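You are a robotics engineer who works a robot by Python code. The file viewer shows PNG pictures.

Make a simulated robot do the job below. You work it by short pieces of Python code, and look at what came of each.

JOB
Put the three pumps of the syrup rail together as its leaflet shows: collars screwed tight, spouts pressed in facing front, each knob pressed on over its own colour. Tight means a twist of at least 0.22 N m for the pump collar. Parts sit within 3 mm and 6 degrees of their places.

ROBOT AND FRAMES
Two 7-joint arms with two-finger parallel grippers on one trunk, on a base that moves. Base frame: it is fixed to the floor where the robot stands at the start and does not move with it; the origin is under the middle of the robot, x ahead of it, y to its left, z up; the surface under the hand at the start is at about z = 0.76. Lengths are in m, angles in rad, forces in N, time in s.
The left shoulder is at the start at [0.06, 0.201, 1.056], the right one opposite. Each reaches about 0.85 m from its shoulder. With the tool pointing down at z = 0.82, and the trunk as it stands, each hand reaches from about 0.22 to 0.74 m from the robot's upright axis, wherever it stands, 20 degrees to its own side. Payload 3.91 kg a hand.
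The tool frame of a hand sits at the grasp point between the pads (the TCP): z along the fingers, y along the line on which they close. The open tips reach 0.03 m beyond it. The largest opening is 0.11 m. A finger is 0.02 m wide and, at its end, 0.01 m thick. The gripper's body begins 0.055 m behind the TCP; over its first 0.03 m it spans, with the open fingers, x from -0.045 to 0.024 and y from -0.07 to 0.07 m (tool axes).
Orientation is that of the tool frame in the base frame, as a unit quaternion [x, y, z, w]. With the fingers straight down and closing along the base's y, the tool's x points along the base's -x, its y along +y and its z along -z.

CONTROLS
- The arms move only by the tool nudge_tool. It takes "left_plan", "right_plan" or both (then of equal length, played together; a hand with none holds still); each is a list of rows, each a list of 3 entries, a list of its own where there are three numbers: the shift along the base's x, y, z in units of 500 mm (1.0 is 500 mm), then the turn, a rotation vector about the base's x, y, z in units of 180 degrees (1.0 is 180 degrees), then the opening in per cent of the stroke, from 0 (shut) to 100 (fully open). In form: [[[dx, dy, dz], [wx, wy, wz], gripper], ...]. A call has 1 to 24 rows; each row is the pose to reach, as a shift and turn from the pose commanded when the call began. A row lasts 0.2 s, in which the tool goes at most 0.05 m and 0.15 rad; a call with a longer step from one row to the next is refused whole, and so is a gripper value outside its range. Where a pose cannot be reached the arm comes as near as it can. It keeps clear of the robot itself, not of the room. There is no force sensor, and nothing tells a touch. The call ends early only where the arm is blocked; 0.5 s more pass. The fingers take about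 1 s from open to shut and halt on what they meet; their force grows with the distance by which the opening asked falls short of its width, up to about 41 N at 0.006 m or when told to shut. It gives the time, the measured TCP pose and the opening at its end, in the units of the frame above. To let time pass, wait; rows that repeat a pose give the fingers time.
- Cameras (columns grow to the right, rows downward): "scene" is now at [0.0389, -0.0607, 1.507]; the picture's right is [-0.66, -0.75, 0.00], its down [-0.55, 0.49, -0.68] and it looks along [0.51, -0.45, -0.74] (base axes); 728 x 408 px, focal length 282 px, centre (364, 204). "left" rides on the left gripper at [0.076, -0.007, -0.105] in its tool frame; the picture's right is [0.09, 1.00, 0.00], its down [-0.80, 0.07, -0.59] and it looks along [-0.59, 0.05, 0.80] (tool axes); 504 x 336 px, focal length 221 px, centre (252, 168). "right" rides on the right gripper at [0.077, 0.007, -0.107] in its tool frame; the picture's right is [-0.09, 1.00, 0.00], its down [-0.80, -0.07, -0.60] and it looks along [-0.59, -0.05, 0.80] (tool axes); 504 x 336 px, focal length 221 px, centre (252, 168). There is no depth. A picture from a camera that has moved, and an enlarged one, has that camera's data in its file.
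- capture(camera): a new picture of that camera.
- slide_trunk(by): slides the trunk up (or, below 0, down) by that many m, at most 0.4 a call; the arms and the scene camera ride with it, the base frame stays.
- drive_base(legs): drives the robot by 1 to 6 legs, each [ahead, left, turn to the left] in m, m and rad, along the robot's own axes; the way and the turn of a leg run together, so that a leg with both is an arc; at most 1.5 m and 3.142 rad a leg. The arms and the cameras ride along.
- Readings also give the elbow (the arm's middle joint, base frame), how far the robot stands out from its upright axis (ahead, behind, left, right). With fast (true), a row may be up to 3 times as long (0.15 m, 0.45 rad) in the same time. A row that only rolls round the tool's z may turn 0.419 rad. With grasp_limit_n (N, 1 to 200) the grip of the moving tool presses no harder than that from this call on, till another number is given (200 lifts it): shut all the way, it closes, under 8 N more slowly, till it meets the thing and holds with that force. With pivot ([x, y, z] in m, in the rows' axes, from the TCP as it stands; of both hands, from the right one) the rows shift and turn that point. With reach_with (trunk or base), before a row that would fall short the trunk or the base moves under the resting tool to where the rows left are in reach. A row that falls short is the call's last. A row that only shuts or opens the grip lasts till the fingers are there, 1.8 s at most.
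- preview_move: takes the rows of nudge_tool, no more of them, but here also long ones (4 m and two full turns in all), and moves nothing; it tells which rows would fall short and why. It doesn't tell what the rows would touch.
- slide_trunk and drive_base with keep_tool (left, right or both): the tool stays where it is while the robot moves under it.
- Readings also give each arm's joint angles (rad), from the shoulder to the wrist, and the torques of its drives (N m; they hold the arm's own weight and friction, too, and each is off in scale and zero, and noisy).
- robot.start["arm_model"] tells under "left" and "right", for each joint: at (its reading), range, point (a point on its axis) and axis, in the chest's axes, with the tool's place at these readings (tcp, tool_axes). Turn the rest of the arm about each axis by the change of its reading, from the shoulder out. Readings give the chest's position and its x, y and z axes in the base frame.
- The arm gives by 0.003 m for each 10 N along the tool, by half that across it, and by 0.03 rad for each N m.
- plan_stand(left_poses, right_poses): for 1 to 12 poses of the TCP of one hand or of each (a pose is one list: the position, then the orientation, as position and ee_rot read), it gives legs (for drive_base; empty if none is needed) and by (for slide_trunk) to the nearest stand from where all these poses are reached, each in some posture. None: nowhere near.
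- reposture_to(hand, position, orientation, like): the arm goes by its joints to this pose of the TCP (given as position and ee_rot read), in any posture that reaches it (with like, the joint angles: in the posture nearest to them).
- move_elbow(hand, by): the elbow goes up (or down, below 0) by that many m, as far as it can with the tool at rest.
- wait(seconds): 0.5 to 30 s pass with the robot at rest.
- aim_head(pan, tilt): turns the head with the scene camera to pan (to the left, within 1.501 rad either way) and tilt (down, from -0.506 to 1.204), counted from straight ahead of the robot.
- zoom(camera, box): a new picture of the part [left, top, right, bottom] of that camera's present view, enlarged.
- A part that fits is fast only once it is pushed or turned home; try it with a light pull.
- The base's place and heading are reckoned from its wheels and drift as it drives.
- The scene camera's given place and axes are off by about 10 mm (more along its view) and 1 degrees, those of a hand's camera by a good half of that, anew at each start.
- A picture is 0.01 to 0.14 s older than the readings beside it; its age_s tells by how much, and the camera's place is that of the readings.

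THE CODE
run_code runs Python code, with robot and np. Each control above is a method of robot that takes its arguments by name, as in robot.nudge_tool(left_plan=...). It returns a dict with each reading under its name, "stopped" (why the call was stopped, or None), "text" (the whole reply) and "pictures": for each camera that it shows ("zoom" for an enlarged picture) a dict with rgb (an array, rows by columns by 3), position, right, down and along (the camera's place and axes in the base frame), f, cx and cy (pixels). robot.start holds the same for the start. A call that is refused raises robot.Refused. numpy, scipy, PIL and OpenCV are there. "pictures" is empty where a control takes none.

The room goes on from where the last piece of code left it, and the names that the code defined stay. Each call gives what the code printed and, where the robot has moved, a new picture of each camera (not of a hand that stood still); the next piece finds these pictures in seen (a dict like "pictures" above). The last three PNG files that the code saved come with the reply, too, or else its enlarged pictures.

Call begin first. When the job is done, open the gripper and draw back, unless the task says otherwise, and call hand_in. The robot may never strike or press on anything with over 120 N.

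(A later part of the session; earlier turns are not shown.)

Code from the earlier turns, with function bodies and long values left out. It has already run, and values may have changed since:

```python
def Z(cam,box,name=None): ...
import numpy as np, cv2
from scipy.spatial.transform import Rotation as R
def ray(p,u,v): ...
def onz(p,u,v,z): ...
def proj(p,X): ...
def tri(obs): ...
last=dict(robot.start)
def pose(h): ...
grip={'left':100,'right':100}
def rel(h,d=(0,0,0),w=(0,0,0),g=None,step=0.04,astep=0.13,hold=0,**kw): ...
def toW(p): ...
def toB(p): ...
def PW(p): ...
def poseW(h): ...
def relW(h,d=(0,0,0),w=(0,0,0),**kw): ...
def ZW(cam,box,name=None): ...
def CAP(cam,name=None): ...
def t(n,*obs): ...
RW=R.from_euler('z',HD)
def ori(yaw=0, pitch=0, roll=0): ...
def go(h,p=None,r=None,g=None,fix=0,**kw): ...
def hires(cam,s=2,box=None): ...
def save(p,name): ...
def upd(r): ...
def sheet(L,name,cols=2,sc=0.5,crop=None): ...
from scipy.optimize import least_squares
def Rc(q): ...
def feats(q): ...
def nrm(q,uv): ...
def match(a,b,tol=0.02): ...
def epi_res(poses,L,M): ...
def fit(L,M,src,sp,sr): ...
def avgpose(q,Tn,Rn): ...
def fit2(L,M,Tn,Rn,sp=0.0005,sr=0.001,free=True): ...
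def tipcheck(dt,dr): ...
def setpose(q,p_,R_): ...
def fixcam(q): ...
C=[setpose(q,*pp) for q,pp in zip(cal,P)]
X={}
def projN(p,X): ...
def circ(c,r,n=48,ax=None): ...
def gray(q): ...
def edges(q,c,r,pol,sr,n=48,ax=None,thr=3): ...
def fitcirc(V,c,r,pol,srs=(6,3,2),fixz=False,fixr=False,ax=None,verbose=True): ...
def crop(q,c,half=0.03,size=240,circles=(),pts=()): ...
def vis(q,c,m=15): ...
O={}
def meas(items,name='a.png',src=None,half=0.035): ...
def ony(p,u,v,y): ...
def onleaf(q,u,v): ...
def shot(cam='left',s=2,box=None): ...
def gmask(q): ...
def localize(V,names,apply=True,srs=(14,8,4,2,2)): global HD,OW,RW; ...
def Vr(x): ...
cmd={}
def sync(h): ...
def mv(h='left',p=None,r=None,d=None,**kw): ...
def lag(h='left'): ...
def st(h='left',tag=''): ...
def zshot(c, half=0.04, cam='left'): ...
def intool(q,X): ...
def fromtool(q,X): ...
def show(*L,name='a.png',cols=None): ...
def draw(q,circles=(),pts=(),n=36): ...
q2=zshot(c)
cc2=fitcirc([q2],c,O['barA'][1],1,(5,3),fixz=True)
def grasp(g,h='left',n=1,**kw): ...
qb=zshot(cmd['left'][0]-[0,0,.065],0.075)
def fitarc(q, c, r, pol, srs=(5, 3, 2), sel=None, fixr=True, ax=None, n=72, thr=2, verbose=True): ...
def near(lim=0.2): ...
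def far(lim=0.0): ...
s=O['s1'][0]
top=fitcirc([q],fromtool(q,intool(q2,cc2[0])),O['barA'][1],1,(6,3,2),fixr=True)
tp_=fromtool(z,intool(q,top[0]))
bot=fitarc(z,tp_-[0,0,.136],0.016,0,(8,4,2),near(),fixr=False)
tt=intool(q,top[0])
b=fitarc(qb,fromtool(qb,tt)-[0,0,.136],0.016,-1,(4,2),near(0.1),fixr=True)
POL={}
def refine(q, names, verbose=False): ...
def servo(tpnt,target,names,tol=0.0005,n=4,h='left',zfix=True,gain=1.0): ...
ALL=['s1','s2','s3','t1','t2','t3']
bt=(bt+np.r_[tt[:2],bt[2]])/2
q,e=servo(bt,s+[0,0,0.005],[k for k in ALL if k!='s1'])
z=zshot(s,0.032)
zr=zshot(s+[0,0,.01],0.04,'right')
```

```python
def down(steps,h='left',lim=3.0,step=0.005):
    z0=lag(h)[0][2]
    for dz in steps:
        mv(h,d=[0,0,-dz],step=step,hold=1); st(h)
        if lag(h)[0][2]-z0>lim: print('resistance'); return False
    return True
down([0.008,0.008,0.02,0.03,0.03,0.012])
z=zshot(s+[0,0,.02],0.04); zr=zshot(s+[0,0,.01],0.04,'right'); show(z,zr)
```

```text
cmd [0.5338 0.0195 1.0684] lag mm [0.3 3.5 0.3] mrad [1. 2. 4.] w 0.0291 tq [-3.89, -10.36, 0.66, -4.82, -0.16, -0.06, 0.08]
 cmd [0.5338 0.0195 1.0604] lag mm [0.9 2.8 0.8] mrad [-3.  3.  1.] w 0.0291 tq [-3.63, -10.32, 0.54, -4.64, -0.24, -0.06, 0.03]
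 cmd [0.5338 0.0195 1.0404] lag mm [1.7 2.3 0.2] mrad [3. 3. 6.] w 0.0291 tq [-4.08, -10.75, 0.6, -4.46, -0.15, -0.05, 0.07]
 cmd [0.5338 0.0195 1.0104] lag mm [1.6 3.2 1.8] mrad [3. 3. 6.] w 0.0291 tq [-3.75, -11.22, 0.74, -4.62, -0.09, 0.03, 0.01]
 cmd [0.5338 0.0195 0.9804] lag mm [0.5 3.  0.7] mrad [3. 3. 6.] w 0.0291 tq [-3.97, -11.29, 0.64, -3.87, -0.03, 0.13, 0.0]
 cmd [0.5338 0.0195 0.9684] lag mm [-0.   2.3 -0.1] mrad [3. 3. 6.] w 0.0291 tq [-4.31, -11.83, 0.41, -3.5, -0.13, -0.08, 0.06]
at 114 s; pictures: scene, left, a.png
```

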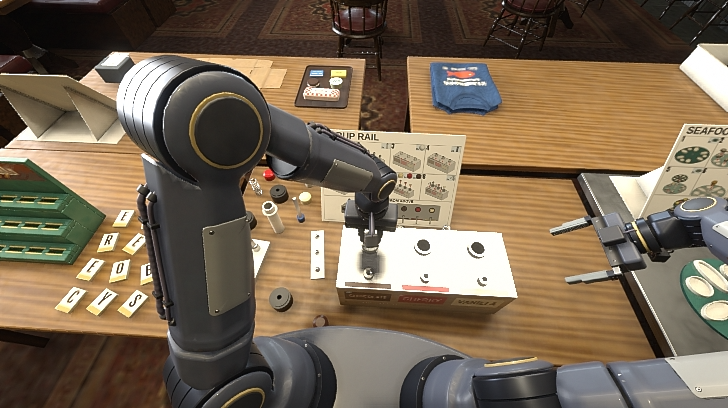

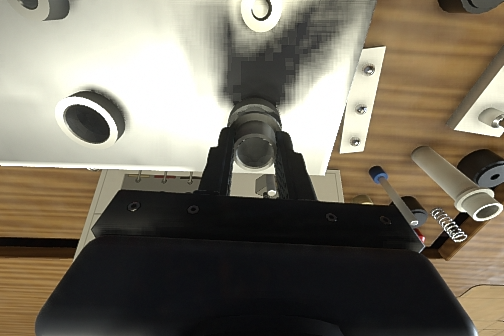

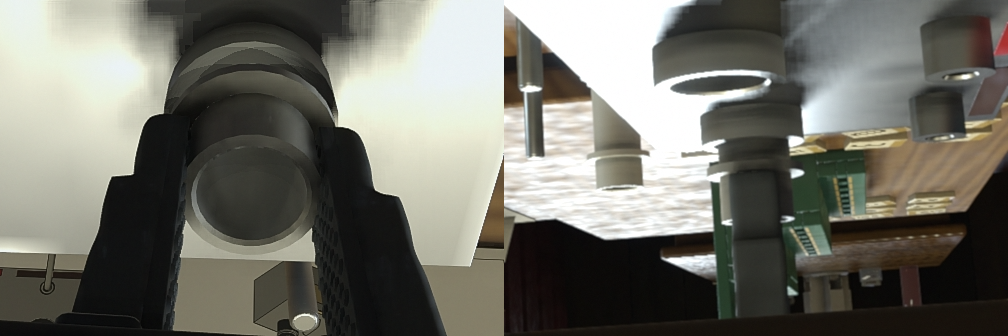

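```python
down([0.006,0.003,0.003,0.003,0.003],lim=4.5,step=0.003)
z=zshot(s+[0,0,.02],0.04); zr=zshot(s+[0,0,.01],0.04,'right')
top=fitcirc([z],fromtool(z,tt),O['barA'][1],1,(6,3,2),fixr=True); print(intool(z,top[0]),tt)
show(draw(z,[top]),zr)
```

```text
cmd [0.5338 0.0195 0.9624] lag mm [ 1.8  3.5 -0.3] mrad [3. 5. 6.] w 0.0291 tq [-4.53, -11.65, 0.14, -4.14, -0.24, 0.01, 0.06]
 cmd [0.5338 0.0195 0.9594] lag mm [-0.   2.8  1.5] mrad [3. 3. 6.] w 0.0291 tq [-4.31, -12.15, 0.43, -3.28, -0.13, -0.06, 0.03]
 cmd [0.5338 0.0195 0.9564] lag mm [-0.9  3.5  3.4] mrad [2. 0. 3.] w 0.0291 tq [-3.36, -9.75, 0.38, -2.52, -0.12, -0.48, -0.01]
 cmd [0.5338 0.0195 0.9534] lag mm [-1.   3.6  6.3] mrad [ 1. -4.  6.] w 0.0291 tq [-2.44, -6.45, -0.32, -3.07, -0.24, -0.81, -0.04]
resistance
c [0.5306 0.022  0.9476] d 24.5 mm med 0.24 n [34]
[ 0.0027 -0.0006  0.0115] [ 0.0014 -0.0006  0.0134]
at 117 s; pictures: scene, left, a.png
```

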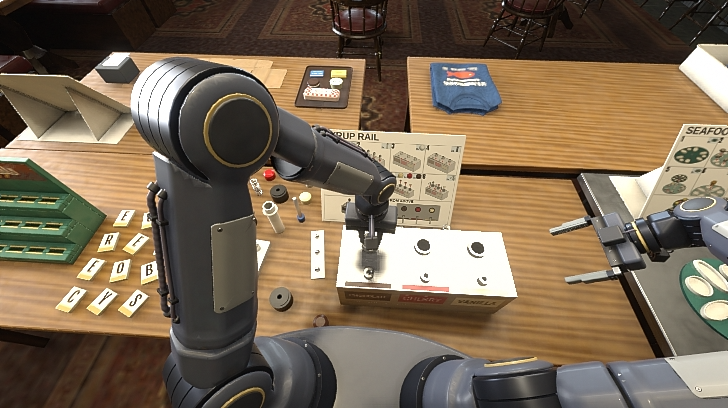

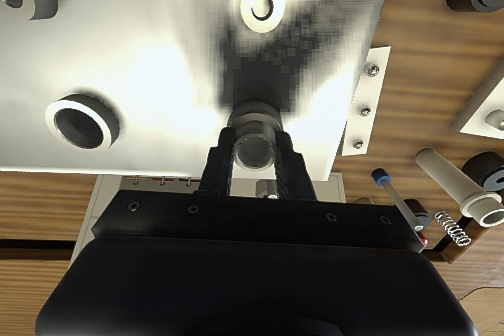

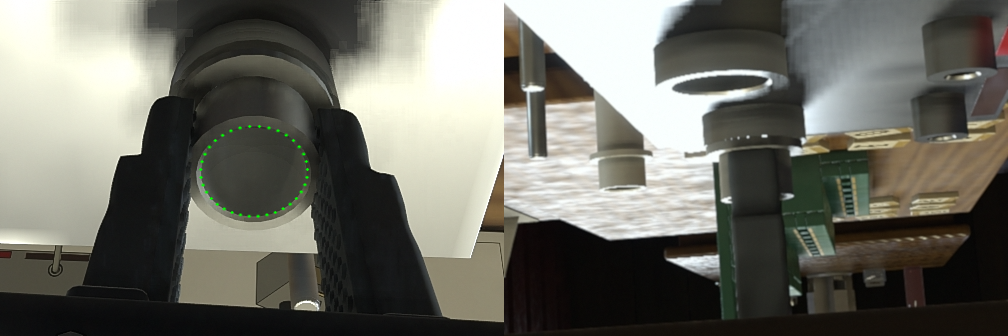

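```python
mv('left',d=[0,0,0.006],step=0.003,hold=1); st()
mv('left',d=[0,0,0.003],step=0.003,hold=1); st()
z=zshot(s+[0,0,.02],0.04); zr=zshot(s+[0,0,.01],0.04,'right')
show(z,zr)
```

```text
cmd [0.5338 0.0195 0.9594] lag mm [-0.7  3.5  0.5] mrad [1. 4. 1.] w 0.0287 tq [-3.62, -10.99, 0.14, -4.12, -0.31, -0.5, 0.02]
 cmd [0.5338 0.0195 0.9624] lag mm [-0.5  1.7 -1.7] mrad [3. 7. 1.] w 0.0287 tq [-5.17, -13.22, 0.57, -4.59, -0.28, -0.68, 0.08]
at 118 s; pictures: scene, a.png
```

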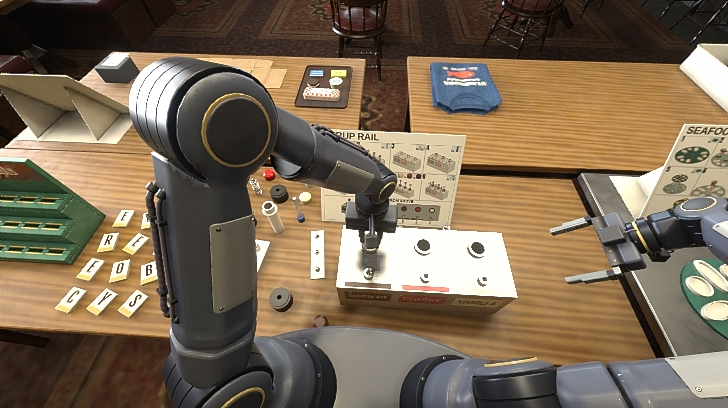

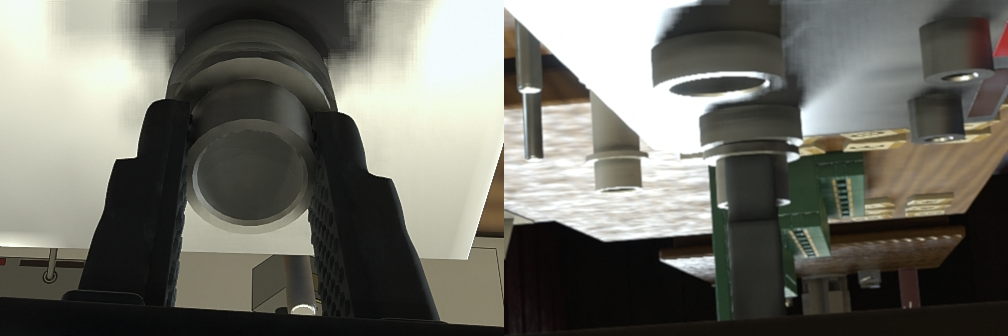

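```python
u=proj(fixcam({**CAP('right'),'cam':'right','tp':poseW('right')[0],'tr':poseW('right')[1]}),s); box=[float(u[0]-42),float(u[1]-28),float(u[0]+42),float(u[1]+28)]
a=ZW('right',box)
mv('left',d=[0,0,0.002],step=0.003,hold=1); st(); b=ZW('right',box)
mv('left',d=[0,0,-0.007],step=0.003,hold=1); st(); c_=ZW('right',box)
show(a,b,c_)
```

```text
cmd [0.5338 0.0195 0.9644] lag mm [0.1 2.8 0.4] mrad [1. 2. 4.] w 0.0287 tq [-4.91, -12.36, 0.52, -3.79, -0.1, -0.14, 0.06]
 cmd [0.5338 0.0195 0.9574] lag mm [0.8 2.6 1.8] mrad [-1. -4.  4.] w 0.0287 tq [-4.26, -9.63, 0.27, -2.86, -0.11, -0.34, 0.06]
at 119 s; pictures: scene, a.png
```

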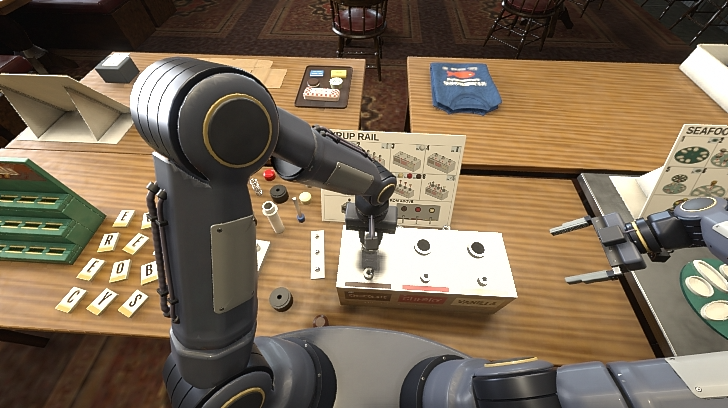

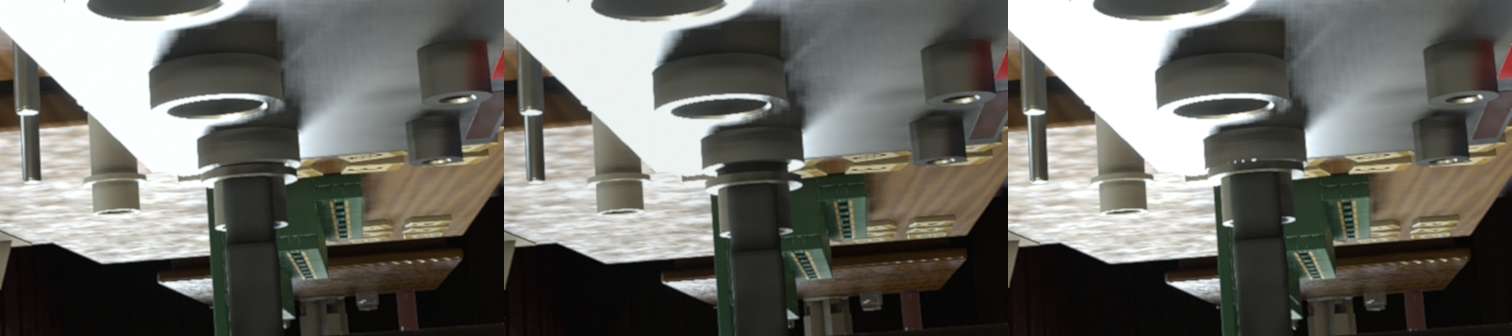

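```python
mv('left',d=[0,0,-0.004],step=0.003,hold=1); st()
mv('left',d=[0,0,0.004],step=0.003,hold=1); st()
grasp(50); mv('left',d=[0,0,0.04],step=0.02)
z=zshot(s+[0,0,.02],0.04); top=fitcirc([z],s+[0,0,.023],O['barA'][1],1,(6,3,2),fixr=True)
c_=ZW('right',box)
mv('left',d=[0,0,0.06])
def approach(key,ztcp,g,r=None,hover=0.04,xoff=0.0015,pol=1,tol=0.0007):
    c,rad=O[key]; r=r or ori(0)
    aim=np.array([xoff,-0.0006,0])   # where the part's axis should be, in the tool frame
    off=r.apply(aim)
    mv('left',[c[0]-off[0],c[1]-off[1],max(cmd['left'][0][2],ztcp+hover)],r,g=g)
    mv('left',[c[0]-off[0],c[1]-off[1],ztcp+hover],r,hold=1)
    for i,zz in enumerate((ztcp+hover,ztcp,ztcp,ztcp,ztcp)):
        q=zshot(c,max(rad*3,0.025)); cc=fitcirc([q],c,rad,pol,(8,4,2),fixz=True,fixr=True)
        e=np.r_[(cc[0]-off-q['tp'])[:2],zz-q['tp'][2]]; print(' err',np.round(e*1000,1))
        if i==0: q0=draw(q,[cc]); e[2]-=hover
        elif i==4 or (np.linalg.norm(e[:2])<tol and abs(e[2])<0.001): break
        mv('left',d=e,step=0.015,hold=1)
    return q,cc,q0
qq,cc,q0=approach('barB',0.9095,55)
show(draw(z,[top]),c_,q0,draw(qq,[cc]),cols=2)
```

```text
cmd [0.5338 0.0195 0.9534] lag mm [0.6 2.6 5.7] mrad [-1. -6.  4.] w 0.0287 tq [-3.08, -7.26, -0.06, -2.17, -0.04, -0.72, 0.01]
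 cmd [0.5338 0.0195 0.9574] lag mm [0.9 2.6 1.8] mrad [0. 0. 1.] w 0.0287 tq [-3.74, -10.05, 0.52, -3.47, -0.08, -0.37, 0.03]
c [0.5333 0.0213 0.9451] d 24.5 mm med 0.04 n [48]
c [0.6332 0.3261 0.896 ] d 24.3 mm med 0.64 n [48]
 err [ 0.3 -2.6 -0.6]
c [0.6322 0.3258 0.896 ] d 24.3 mm med 0.49 n [47]
 err [-0.3 -0.   0.6]
at 128 s; pictures: scene, left, a.png
```

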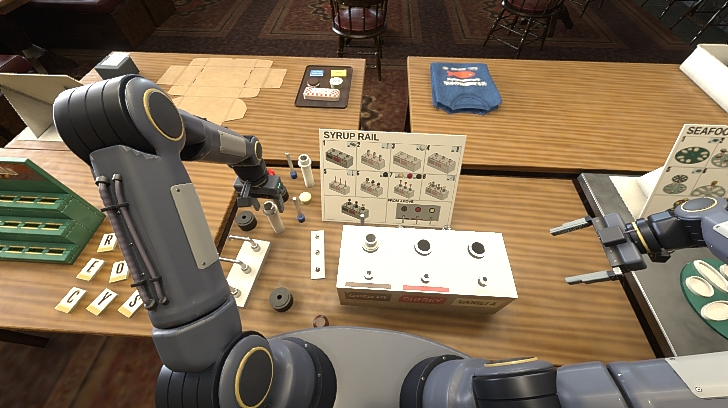

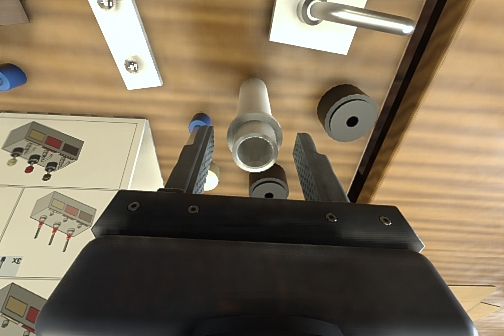

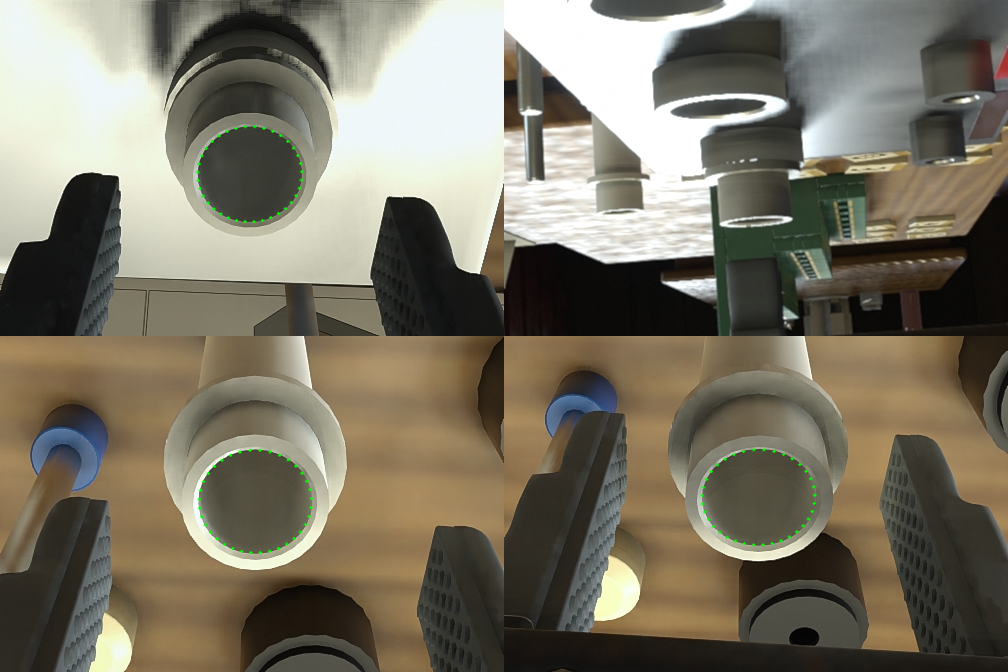

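```python
O['b1']=(top[0].copy(),0.01225); RB=0.01225
def barrel_pick():
    grasp(34); grasp(0,grasp_limit_n=40); st()
    mv('left',d=[0,0,0.02],step=0.01); mv('left',d=[0,0,0.10])
    qb=zshot(cmd['left'][0]-[0,0,.065],0.06)
    top=fitcirc([qb],fromtool(qb,[0.0015,-0.0006,0.0135]),RB,1,(6,3,2),fixr=True); tt=intool(qb,top[0])
    b=fitarc(qb,top[0]-[0,0,.1345],0.016,-1,(5,3,2),near(0.1),fixr=True); bt=intool(qb,b[0])+[0,0,.0015]; print('tt',tt,'bt',bt)
    return tt,bt,draw(qb,[top,b])
tt,bt,im=barrel_pick()
mv('left',[0.58,0.25,1.13])
s=O['s2'][0]
mv('left',[s[0]+0.001,s[1],1.13]); mv('left',d=[0,0,-0.047],step=0.02,hold=1)
q,e=servo(bt,s+[0,0,0.005],['b1','s3','t1','t2','t3']); st()
z=zshot(s,0.032); zr=zshot(s+[0,0,.01],0.04,'right'); show(im,z,zr)
```

```text
cmd [0.6351 0.3233 0.9089] lag mm [-2.3  2.7  2.2] mrad [1. 2. 1.] w 0.0293 tq [-4.67, -14.54, 0.1, -2.94, -0.14, 0.01, 0.01]
c [0.6363 0.3245 1.0179] d 24.5 mm med 0.23 n [45]
  arc c [0.636  0.3256 0.8834] d 32.0 med 0.04 n 16
tt [ 0.0015 -0.0006  0.0132] bt [ 0.0015 -0.0002  0.1492]
  refine ['b1', 's3', 't1'] [ 0.5  0.2 -0.2  0.6 -0.5 -0. ]
 servo err mm [ 0.4 -2.7 -6.7] tilt mrad [6. 3. 3.]
  refine ['b1', 's3', 't1'] [ 0.   0.2 -0.1  0.6 -0.1  0. ]
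 servo err mm [0.4 0.3 0.2] tilt mrad [7. 3. 3.]
  refine ['b1', 's3', 't1'] [-0.1  1.  -0.2  1.6  0.1  0.4]
 servo err mm [ 0.5  0.6 -1.5] tilt mrad [4. 4. 3.]
  refine ['b1', 's3', 't1'] [-0.  -0.1 -0.3  0.3  0.1  0. ]
 servo err mm [-0.5 -0.5  1. ] tilt mrad [4. 3. 3.]
 cmd [ 0.5411 -0.1148  1.075 ] lag mm [-0.   2.   0.8] mrad [5. 3. 4.] w 0.0292 tq [-4.41, -14.0, 0.77, -5.52, -0.1, 0.01, 0.03]
at 138 s; pictures: scene, left, a.png
```

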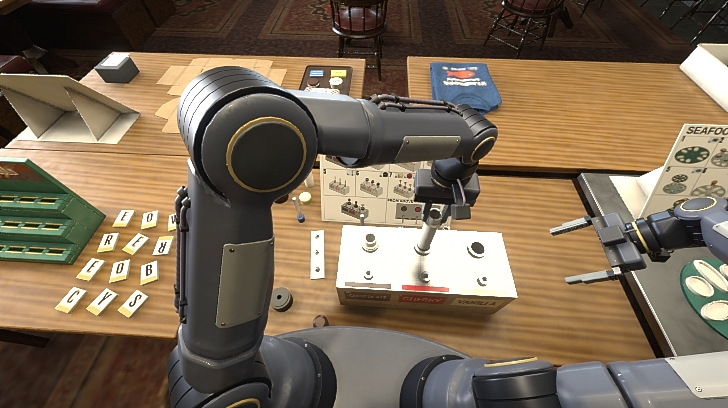

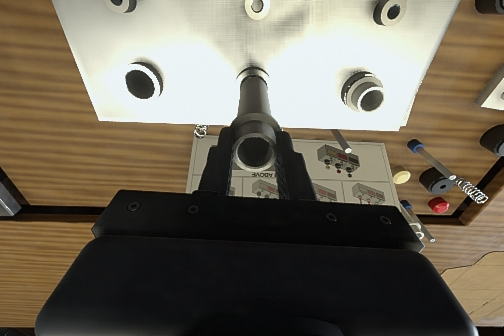

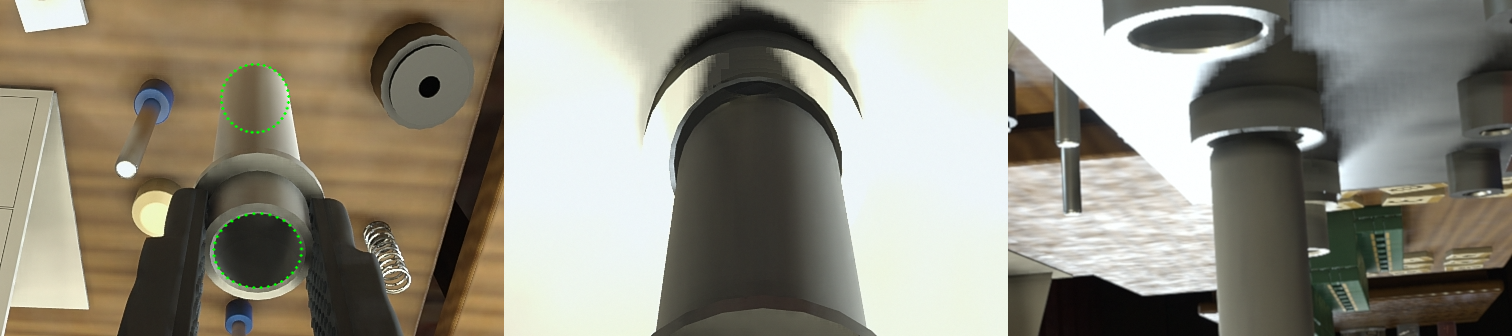

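```python
def barrel_insert(s,key):
    if not down([0.008,0.008,0.02,0.035,0.035]): return
    zt=0.9585-0.0008
    down([cmd['left'][0][2]-zt-0.003,0.004,0.004],lim=4.5,step=0.003)
    mv('left',d=[0,0,0.004],step=0.003,hold=1); st()
    grasp(50); mv('left',d=[0,0,0.04],step=0.02)
    z=zshot(s+[0,0,.02],0.04); top=fitcirc([z],s+[0,0,.023],RB,1,(6,3,2),fixr=True); O[key]=top
    zr=zshot(s+[0,0,.01],0.04,'right')
    mv('left',d=[0,0,0.05]); show(draw(z,[top]),zr)
mv('left',d=[-0.0004,-0.0004,0])
barrel_insert(s,'b2')
def prev(h,p,r):
    p0,r0=cmd[h]
    res=robot.preview_move(**{h+'_plan':[[list(RW.apply(np.array(p)-p0)/0.5),list(RW.apply((r*r0.inv()).as_rotvec())/np.pi),grip[h]]]}); print(p,res['text'])
c=O['barC'][0]
prev('left',[c[0],c[1],0.91],ori(0)); prev('left',[c[0],c[1],0.96],ori(0)); prev('left',[c[0],c[1],1.06],ori(0))
```

```text
cmd [ 0.5407 -0.1152  1.067 ] lag mm [-0.7  2.1  1. ] mrad [4. 1. 4.] w 0.0292 tq [-4.88, -14.7, 0.6, -4.88, -0.15, 0.0, 0.09]
 cmd [ 0.5407 -0.1152  1.059 ] lag mm [-0.   2.6  0.8] mrad [1. 2. 4.] w 0.0292 tq [-3.96, -13.86, 0.75, -4.97, -0.07, 0.29, 0.03]
 cmd [ 0.5407 -0.1152  1.039 ] lag mm [-1.   2.   0.5] mrad [5. 3. 4.] w 0.0292 tq [-4.47, -14.26, 0.76, -4.67, -0.11, -0.09, 0.04]
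 cmd [ 0.5407 -0.1152  1.004 ] lag mm [-0.1  2.5  1.2] mrad [5. 3. 4.] w 0.0291 tq [-5.01, -14.74, 0.58, -4.45, -0.19, -0.08, 0.09]
 cmd [ 0.5407 -0.1152  0.969 ] lag mm [ 0.8  3.1 -1.2] mrad [5. 3. 4.] w 0.0291 tq [-4.58, -15.03, 0.54, -4.2, -0.19, -0.08, 0.08]
 cmd [ 0.5407 -0.1152  0.9607] lag mm [-0.3  2.5 -2. ] mrad [5. 3. 4.] w 0.0291 tq [-4.62, -15.63, 0.57, -4.11, -0.15, -0.1, 0.08]
 cmd [ 0.5407 -0.1152  0.9567] lag mm [0.2 1.8 1.3] mrad [1. 2. 1.] w 0.0291 tq [-3.8, -13.58, 0.46, -3.52, -0.12, -0.1, 0.01]
 cmd [ 0.5407 -0.1152  0.9527] lag mm [0.1 1.9 5.2] mrad [ 0. -2.  1.] w 0.029 tq [-3.75, -9.46, 0.31, -2.34, -0.1, -0.6, 0.09]
resistance
 cmd [ 0.5407 -0.1152  0.9567] lag mm [-0.2  1.4  1.2] mrad [ 1. -4.  3.] w 0.029 tq [-5.13, -14.55, 0.75, -3.23, 0.04, -0.01, 0.07]
c [ 0.5389 -0.1144  0.9455] d 24.5 mm med 0.03 n [48]
[np.float64(0.8305858770730483), np.float64(0.26680254392842373), 0.91] every row is in reach
[np.float64(0.8305858770730483), np.float64(0.26680254392842373), 0.96] every row is in reach
[np.float64(0.8305858770730483), np.float64(0.26680254392842373), 1.06] every row is in reach
at 151 s; pictures: scene, left, a.png
```

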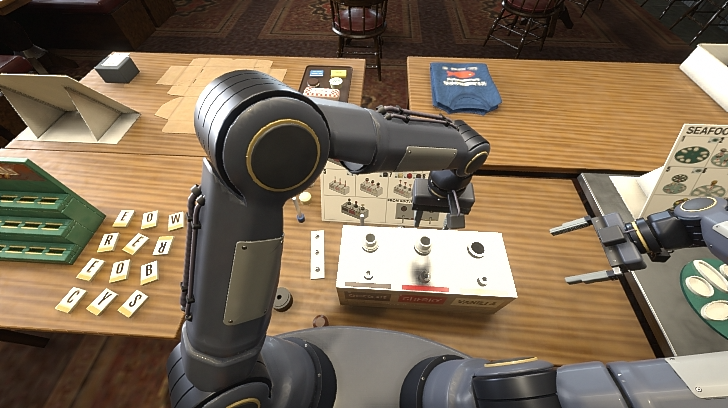

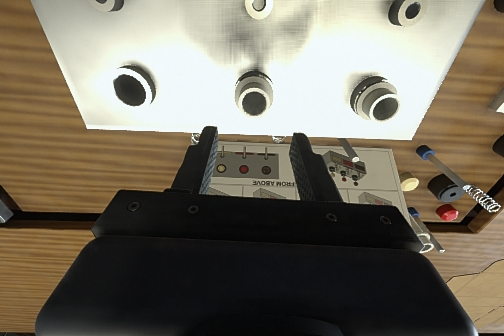

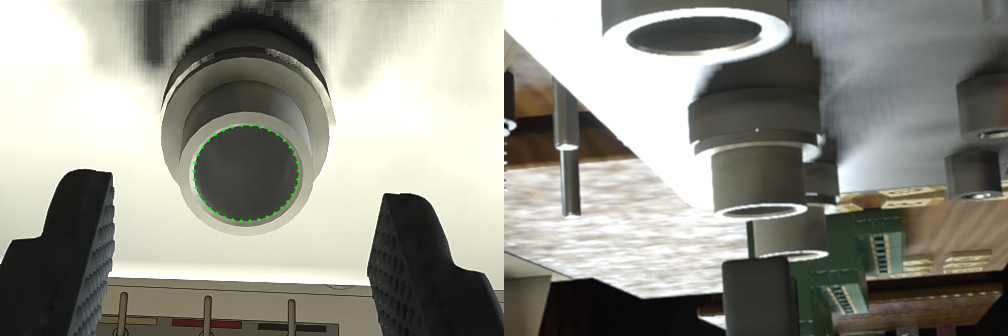

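```python
mv('left',[0.58,0.10,1.08]); mv('left',[0.66,0.30,1.05],ori(-90),g=55)
mv('left',[0.80,0.30,1.0]); mv('left',[c[0],c[1]+0.01,0.98]); st()
print(last['chest position'],last['left_joint angles'])
z=zshot([0.8,0.22,1.0],0.15,'scene'); save(z,'a.png')
```

```text
cmd [0.8306 0.2768 0.98  ] lag mm [ 1.   1.5 -1.6] mrad [ 1. -3.  4.] w 0.0609 tq [-7.46, -21.2, 0.45, -5.12, -0.18, -0.09, 0.09]
[0.0745, -0.5272, 1.1205] [0.099, 1.201, 0.091, 0.487, -0.44, 1.438, -1.583]
Traceback (most recent call last):
  File "code42", line 5, in <module>
    z=zshot([0.8,0.22,1.0],0.15,'scene'); save(z,'a.png')
  File "code29", line 20, in zshot
    q=robot.capture(camera=cam)['pictures'][cam]; q=PW(q); q['cam']=cam; q['tp'],q['tr']=poseW(cam)
                                                                                         ~~~~~^^^^^
  File "code9", line 10, in poseW
    p,r=pose(h); return toW(p),RW.inv()*r
        ~~~~^^^
  File "code3", line 8, in pose
    def pose(h): return np.array(last[h+'_position']),R.from_quat(last[h+'_ee_rot'])
                                 ~~~~^^^^^^^^^^^^^^^
KeyError: 'scene_position'
at 158 s; pictures: scene, left
```

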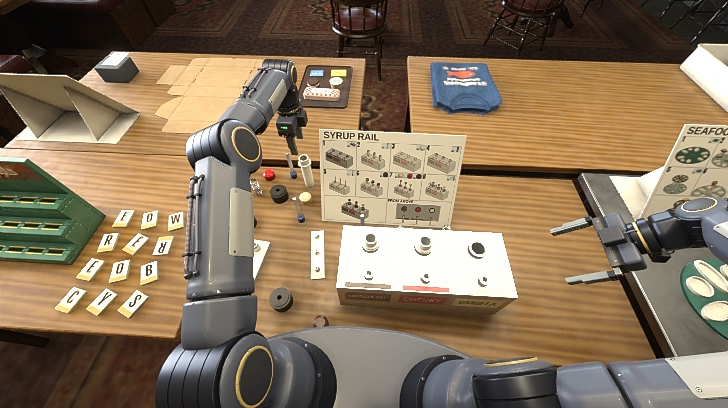

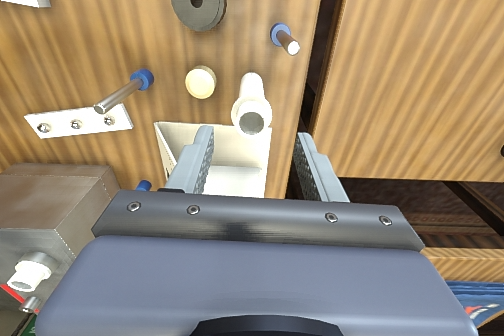

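```python
qq,cc,q0=approach('barC',0.9095,55,ori(-90)); st()
z=ZW('scene',[260,90,380,190]); show(q0,draw(qq,[cc])); save(z,'b.png')
```

```text
c [0.83   0.2685 0.8963] d 24.1 mm med 0.67 n [35]
 err [-0.2  0.5  1.8]
c [0.8301 0.2687 0.8963] d 24.1 mm med 0.42 n [37]
 err [-0.1 -0.5  0.6]
 cmd [0.831  0.2658 0.9113] lag mm [ 0.   2.8 -2.2] mrad [ 1. -3.  4.] w 0.0609 tq [-8.05, -20.87, 0.54, -4.83, -0.17, -0.09, 0.09]
at 160 s; pictures: scene, left, a.png, b.png
```

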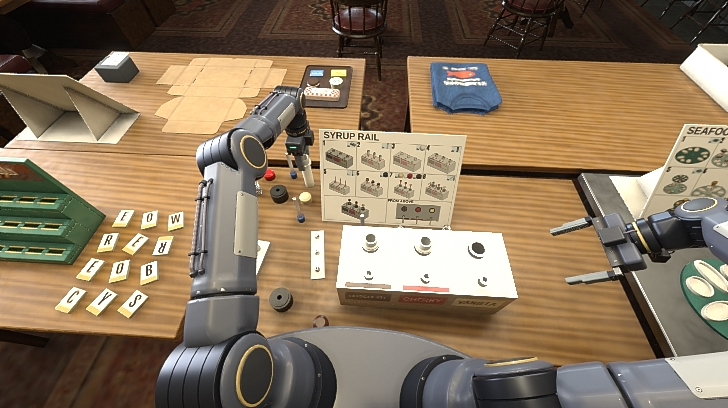

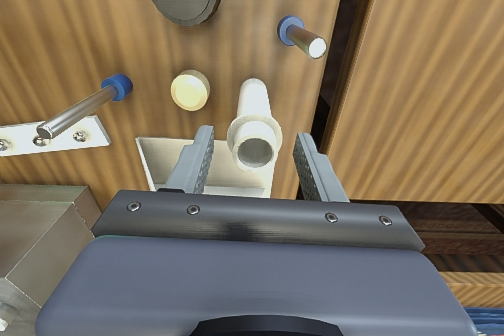

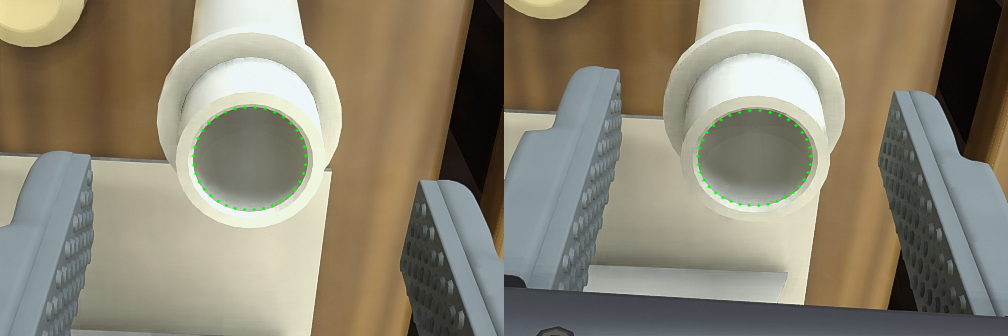

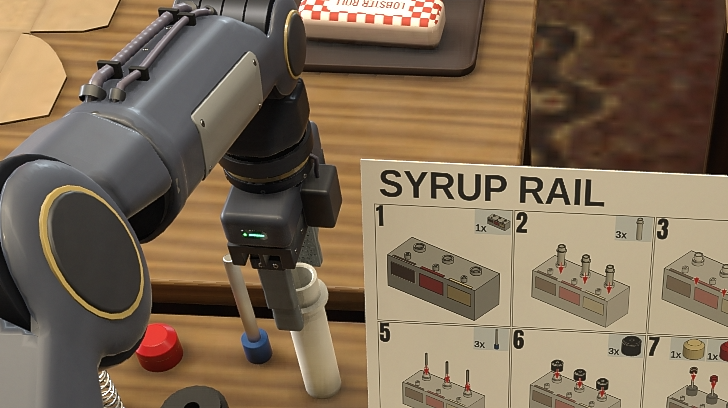

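```python
tt,bt,im=barrel_pick()
mv('left',d=[0,0.0,0.03]); mv('left',[0.76,0.30,1.09]); mv('left',[0.60,0.24,1.13],ori(0))
qb=zshot(cmd['left'][0]-[0,0,.065],0.06)
top=fitcirc([qb],fromtool(qb,[0.0015,-0.0006,0.0135]),RB,1,(6,3,2),fixr=True); tt=intool(qb,top[0])
b=fitarc(qb,top[0]-[0,0,.1345],0.016,-1,(5,3,2),near(0.1),fixr=True); bt=intool(qb,b[0])+[0,0,.0015]; print('tt',tt,'bt',bt); im2=draw(qb,[top,b])
s=O['s3'][0]
mv('left',[s[0]+0.001,s[1],1.13]); mv('left',d=[0,0,-0.047],step=0.02,hold=1)
q,e=servo(bt,s+[0,0,0.005],['b1','b2','t1','t2','t3'],gain=0.8); st()
z=zshot(s,0.032); zr=zshot(s+[0,0,.01],0.04,'right'); show(im,im2,z,zr,cols=2)
```

```text
cmd [0.831  0.2658 0.9113] lag mm [ 1.5  2.4 -2.6] mrad [0. 0. 4.] w 0.0296 tq [-7.66, -20.74, 0.65, -4.91, -0.15, -0.08, 0.03]
c [0.8305 0.2673 1.0171] d 24.5 mm med 0.17 n [46]
  arc c [0.8301 0.2673 0.8826] d 32.0 med 0.03 n 34
tt [ 0.0012 -0.0005  0.0132] bt [ 0.0013 -0.0011  0.1492]
c [0.6013 0.2411 1.1161] d 24.5 mm med 0.21 n [46]
  arc c [0.6    0.2406 0.9816] d 32.0 med 0.04 n 22
tt [ 0.0008 -0.0005  0.0137] bt [ 0.0012 -0.0012  0.1497]
  refine ['b1', 'b2', 't2'] [-0.   0.1 -0.1 -0.2  0.4  0. ]
 servo err mm [-0.  -1.1 -8.4] tilt mrad [ 2. -0.  1.]
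  refine ['b1', 'b2', 't2'] [-0.4 -0.4  0.  -0.4  0.6  0.2]
 servo err mm [ 0.1 -0.8  0.5] tilt mrad [2. 1. 0.]
  refine ['b1', 'b2', 't2'] [-0.5  0.   0.6  0.7  0.6  0.1]
 servo err mm [ 0.1 -0.   1. ] tilt mrad [3. 1. 0.]
 cmd [ 0.5455 -0.249   1.0767] lag mm [ 0.   2.6 -1. ] mrad [ 2.  0. -1.] w 0.0294 tq [-4.09, -19.05, 0.41, -5.54, -0.11, -0.1, 0.01]
at 174 s; pictures: scene, left, a.png
```

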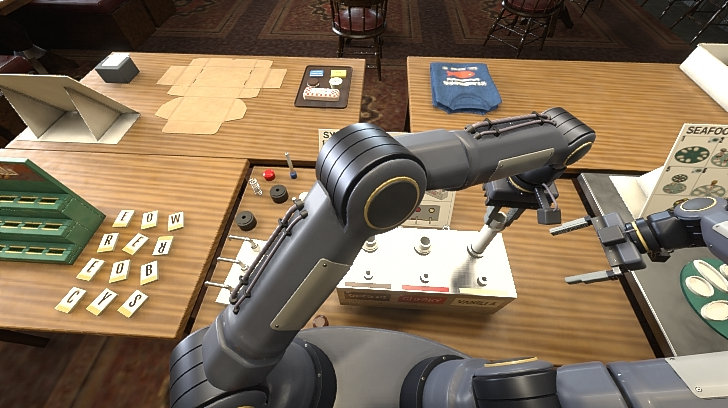

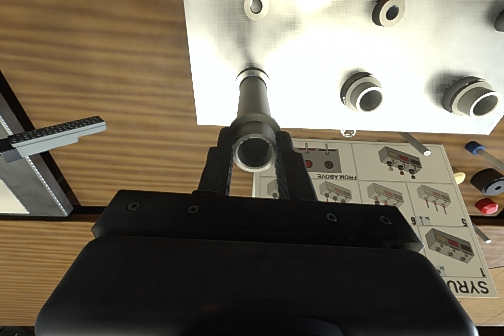

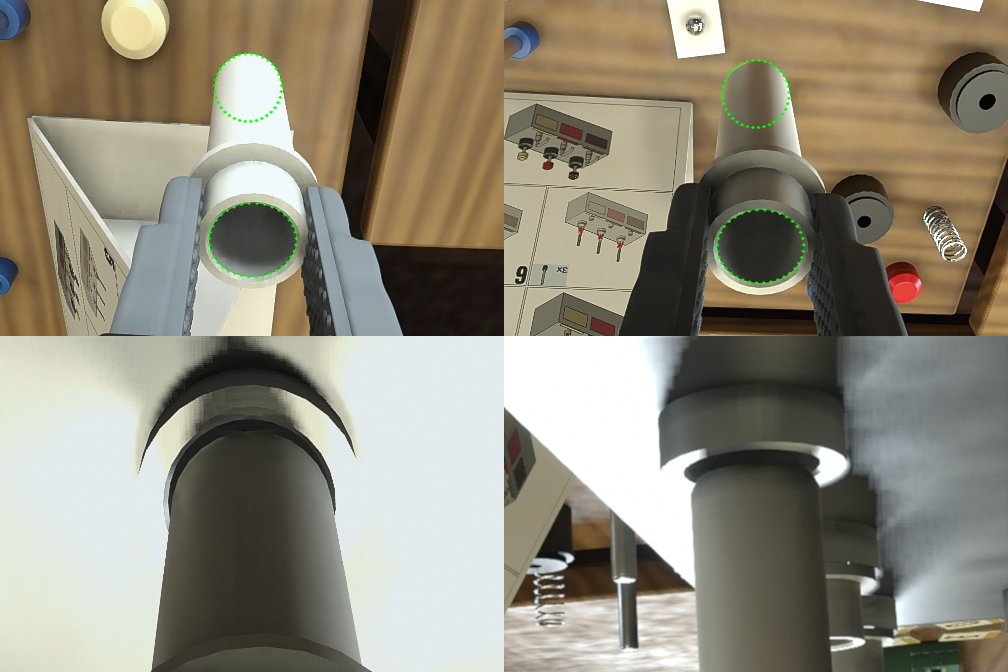

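```python
barrel_insert(s,'b3')
mv('left',[0.54,0.18,1.05]); 
mv('left',[0.56,0.19,0.98],hold=1)
B1=zshot(X['ball2'],0.07)
mv('left',[0.56,0.21,0.98],ori(-80),hold=1)
B2=zshot(X['ball2'],0.07)
show(B1,B2,name='b.png')
```

```text
cmd [ 0.5455 -0.249   1.0687] lag mm [ 1.   2.3 -0.7] mrad [-0.  2. -1.] w 0.0294 tq [-4.25, -19.15, 0.7, -5.49, -0.07, -0.07, 0.0]
 cmd [ 0.5455 -0.249   1.0607] lag mm [-0.8  0.4  0.6] mrad [ 4. -1. -1.] w 0.0294 tq [-5.11, -18.57, 0.38, -6.05, -0.08, -0.05, 0.06]
 cmd [ 0.5455 -0.249   1.0407] lag mm [-0.3  1.9 -0.2] mrad [ 2.  0. -1.] w 0.0294 tq [-4.19, -19.08, 0.46, -5.36, -0.07, -0.05, 0.02]
 cmd [ 0.5455 -0.249   1.0057] lag mm [ 0.1  2.6 -0.2] mrad [-2. -0.  1.] w 0.0294 tq [-3.88, -18.43, 0.39, -4.65, -0.1, 0.23, 0.03]
 cmd [ 0.5455 -0.249   0.9707] lag mm [ 1.3  1.2 -1.1] mrad [-0.  2.  1.] w 0.0294 tq [-4.23, -19.33, -0.51, -5.05, -0.52, 0.01, 0.08]
 cmd [ 0.5455 -0.249   0.9607] lag mm [ 0.6  1.6 -1.5] mrad [ 1.  4. -1.] w 0.0294 tq [-3.15, -19.12, -0.78, -5.33, -0.64, -0.11, 0.04]
 cmd [ 0.5455 -0.249   0.9567] lag mm [0.4 1.  1.9] mrad [ 2. -1.  1.] w 0.0294 tq [-3.38, -15.58, -0.36, -4.06, -0.3, -0.24, 0.02]
 cmd [ 0.5455 -0.249   0.9527] lag mm [0.4 1.  5.9] mrad [ 0. -2.  1.] w 0.0294 tq [-2.28, -10.73, -0.48, -2.58, -0.26, -0.8, 0.01]
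resistance
 cmd [ 0.5455 -0.249   0.9567] lag mm [0.6 0.5 1.9] mrad [0. 0. 1.] w 0.0294 tq [-3.66, -17.43, -0.17, -4.16, -0.33, -0.29, 0.03]
c [ 0.5445 -0.2488  0.9458] d 24.5 mm med 0.05 n [48]
at 192 s; pictures: scene, left, a.png, b.png
```

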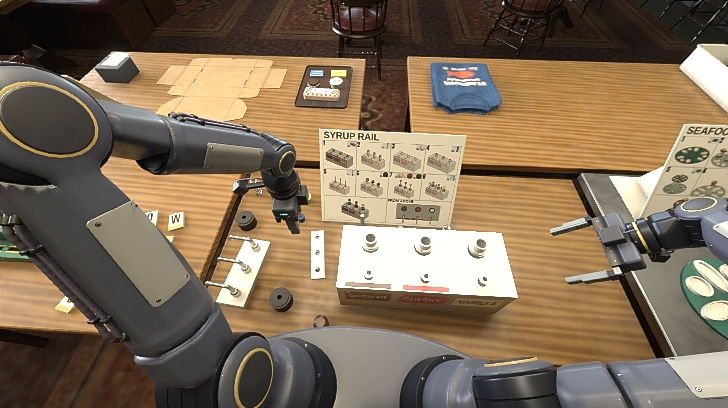

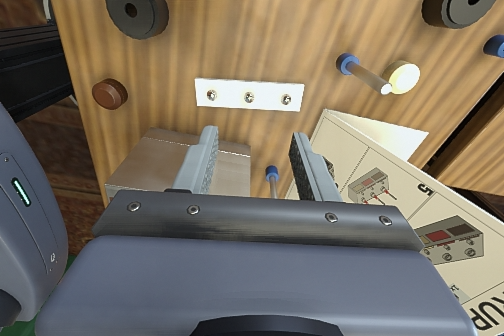

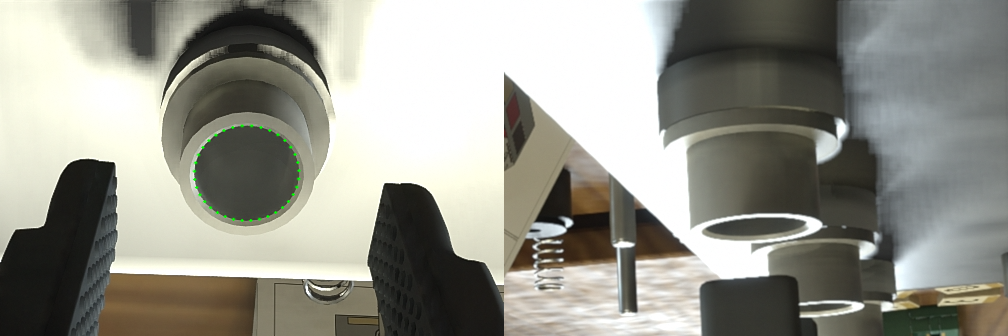

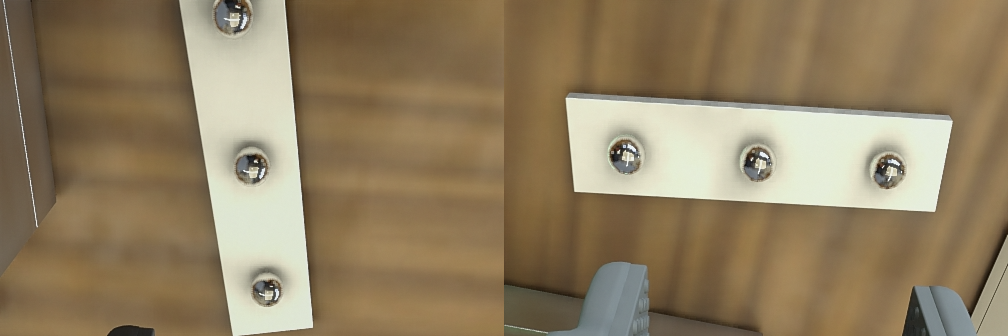

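```python
BL=[]
for a,b in (((233,17),(626-504,156)),((251,166),(758-504,163)),((267,290),(888-504,170))):
    c,e=tri([(B1,*a),(B2,*b)]); BL.append(c); print(c,e,'d',35*np.linalg.norm(c-B1['position'])/B1['f'])
print(tri([(B1,232,335),(B2,934-504,211)]),tri([(B1,313,327),(B2,952-504,120)]))
print(onz(B2,951-504,115,0.76))
def ballcirc(q,c,r):
    d=c-q['position']; d/=np.linalg.norm(d); ax=R.align_vectors([d],[[0,0,1]])[0]; return (c,r,ax)
sheet([crop(q,c,0.015,250,[ballcirc(q,c,0.007)]) for q in (B1,B2,C[5],C[9]) for c in BL],'a.png',6,1)
```

```text
[0.5059 0.1732 0.7718] [0.5, 0.5] d 0.015532387565568543
[0.56   0.1836 0.7688] [0.2, 0.2] d 0.01610618408590035
[0.6143 0.1951 0.7699] [0.4, 0.4] d 0.016902778227095974
(array([0.6431, 0.18  , 0.7612]), [0.5, 0.5]) (array([0.6347, 0.2197, 0.7628]), [0.5, 0.5])
[0.6339 0.2212 0.76  ]
at 192 s; pictures: a.png
```

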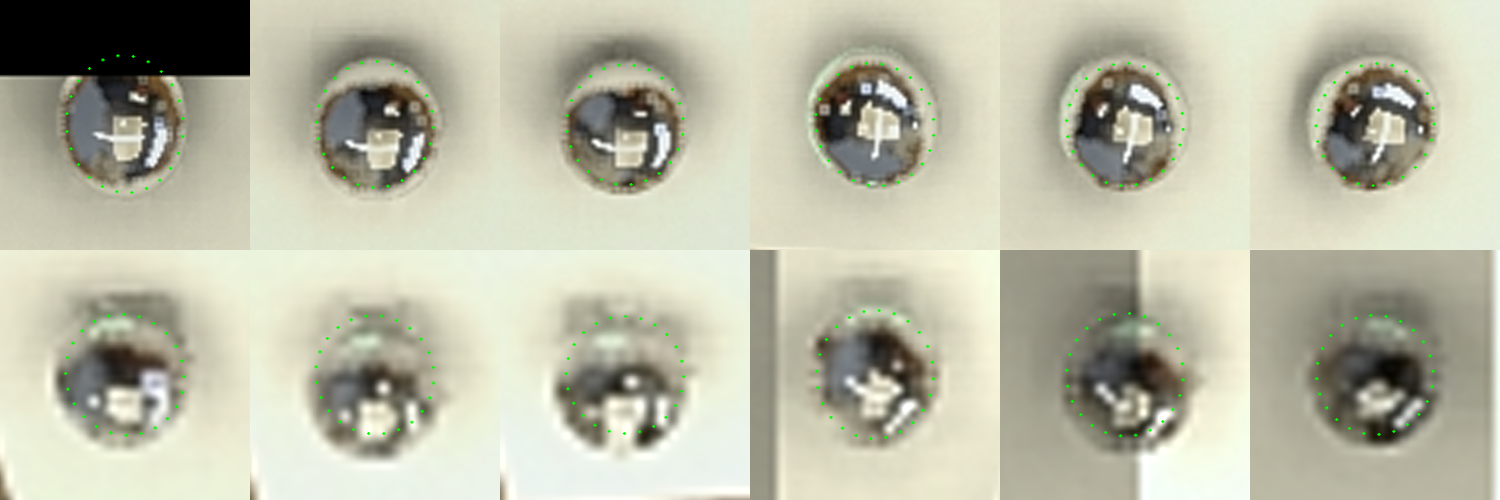

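```python
BL=[(onz(B1,*a,0.7725)+onz(B2,*b,0.7725))/2 for a,b in (((233,16),(626-504,156)),((251,166),(758-504,163)),((267,290),(888-504,170)))]
print(BL)
def goto_meas(p,r=None,tol=0.0009,n=3,step=0.02,h='left'):
    # go so that the measured TCP is at p
    if r is not None: cmd_r=r
    else: cmd_r=cmd[h][1]
    l=lag(h)[0]/1000
    mv(h,np.array(p)-l,cmd_r,step=step,hold=1)
    for i in range(n):
        q=CAP(h); q['cam']=h; q['tp'],q['tr']=poseW(h); q=fixcam(q); e=np.array(p)-q['tp']
        if np.linalg.norm(e)<tol*1.5: break
        mv(h,d=e*0.8,hold=1)
    print(' goto err',np.round(e*1000,1))
AIM=np.array([0.0015,-0.0006,0])
def ball_app(c):
    r=ori(-80); p=c-r.apply(AIM)
    mv('left',[p[0],p[1],0.97],r,g=30)
    goto_meas([p[0],p[1],0.83],step=0.04); a=zshot(c,0.025)
    goto_meas([p[0],p[1],0.7985],step=0.01); b=zshot(c,0.025); st()
    show(draw(a,[ballcirc(a,c,.0078)]),draw(b,[ballcirc(b,c,.0078)]))
ball_app(BL[0])
```

```text
[array([0.5058, 0.1734, 0.7725]), array([0.5594, 0.1842, 0.7725]), array([0.6135, 0.1954, 0.7725])]
 goto err [-0.5  0.6  0.2]
 goto err [ 0.7 -0.1  0.7]
 cmd [0.506  0.1693 0.7967] lag mm [0.4 3.1 1.1] mrad [0. 0. 4.] w 0.0327 tq [-4.59, -12.69, -0.07, -0.41, -0.11, 0.01, 0.0]
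at 197 s; pictures: scene, left, a.png
```

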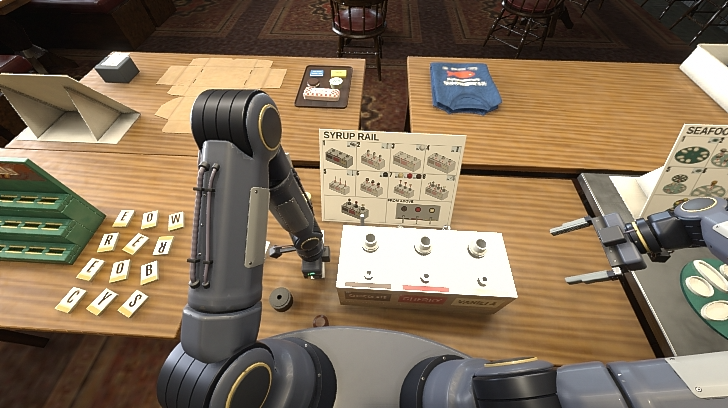

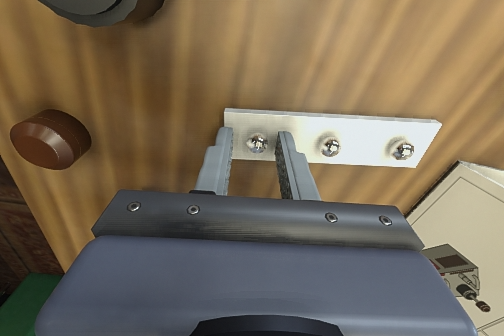

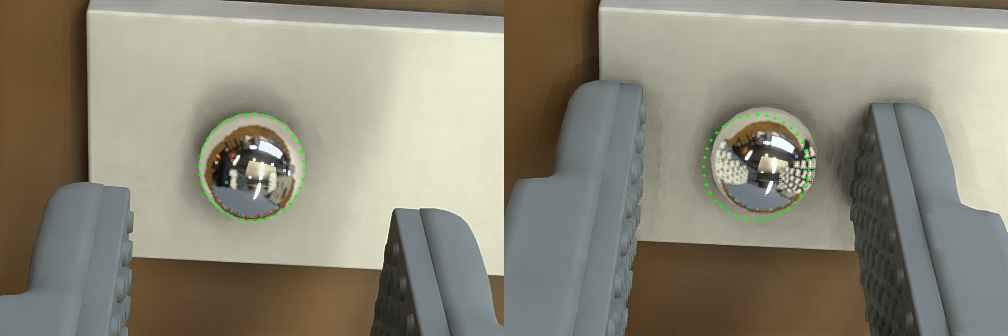

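```python
def ball_pick():
    grasp(19); grasp(0,grasp_limit_n=7); grasp(0,grasp_limit_n=16); st()
    mv('left',d=[0,0,0.015],step=0.008,hold=1)
    bt=np.array([0.0015,-0.0006,0.0255]); p,r=poseW('left')
    z=zshot(p+r.apply(bt),0.025); return draw(z,[ballcirc(z,fromtool(z,bt),.0078)])
mv('left',d=[0.0008,0.0005,0],hold=1)
im=ball_pick()
def ball_over(key):
    c=O[key][0]; bt=np.array([0.0015,-0.0006,0.0255])
    mv('left',d=[0,0.01,0.19]); mv('left',[0.54,0.14,1.02],ori(0))
    mv('left',[c[0],c[1],1.02])
    p=c-ori(0).apply(AIM); p[2]=0.9455+0.033
    goto_meas(p+[0,0,0.012],step=0.02); goto_meas(p,step=0.01)
    z=zshot(c,0.03); zr=zshot(c,0.035,'right'); st()
    return draw(z,[O[key],ballcirc(z,fromtool(z,bt),.0078)]),zr
show(im)
```

```text
cmd [0.5068 0.1698 0.7967] lag mm [1.5 2.3 1.5] mrad [4. 3. 4.] w 0.0147 tq [-5.4, -11.9, -0.66, 0.49, -0.08, 0.05, 0.07]
at 200 s; pictures: scene, left, a.png
```

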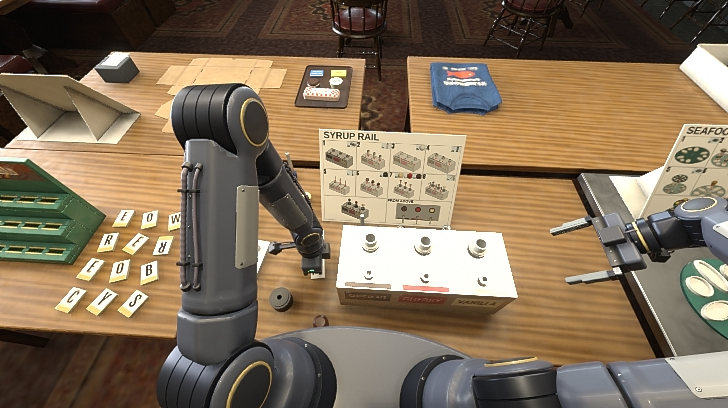

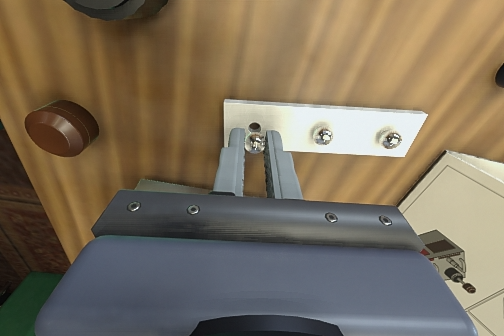

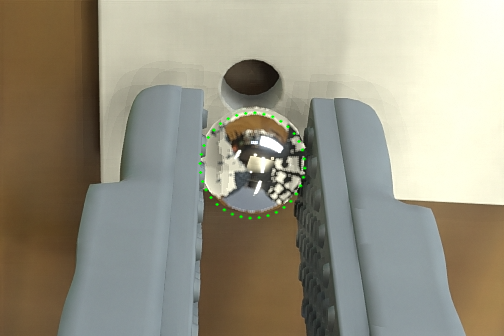

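```python
show(*ball_over('b1'))
```

```text
goto err [ 2.1 -0.6  0.9]
 goto err [ 0.7 -1.   0.1]
 cmd [0.5348 0.0205 0.9787] lag mm [ 0.5  2.  -0.6] mrad [3. 5. 6.] w 0.0146 tq [-4.86, -11.46, 0.87, -3.79, -0.14, -0.03, 0.08]
at 209 s; pictures: scene, left, a.png
```

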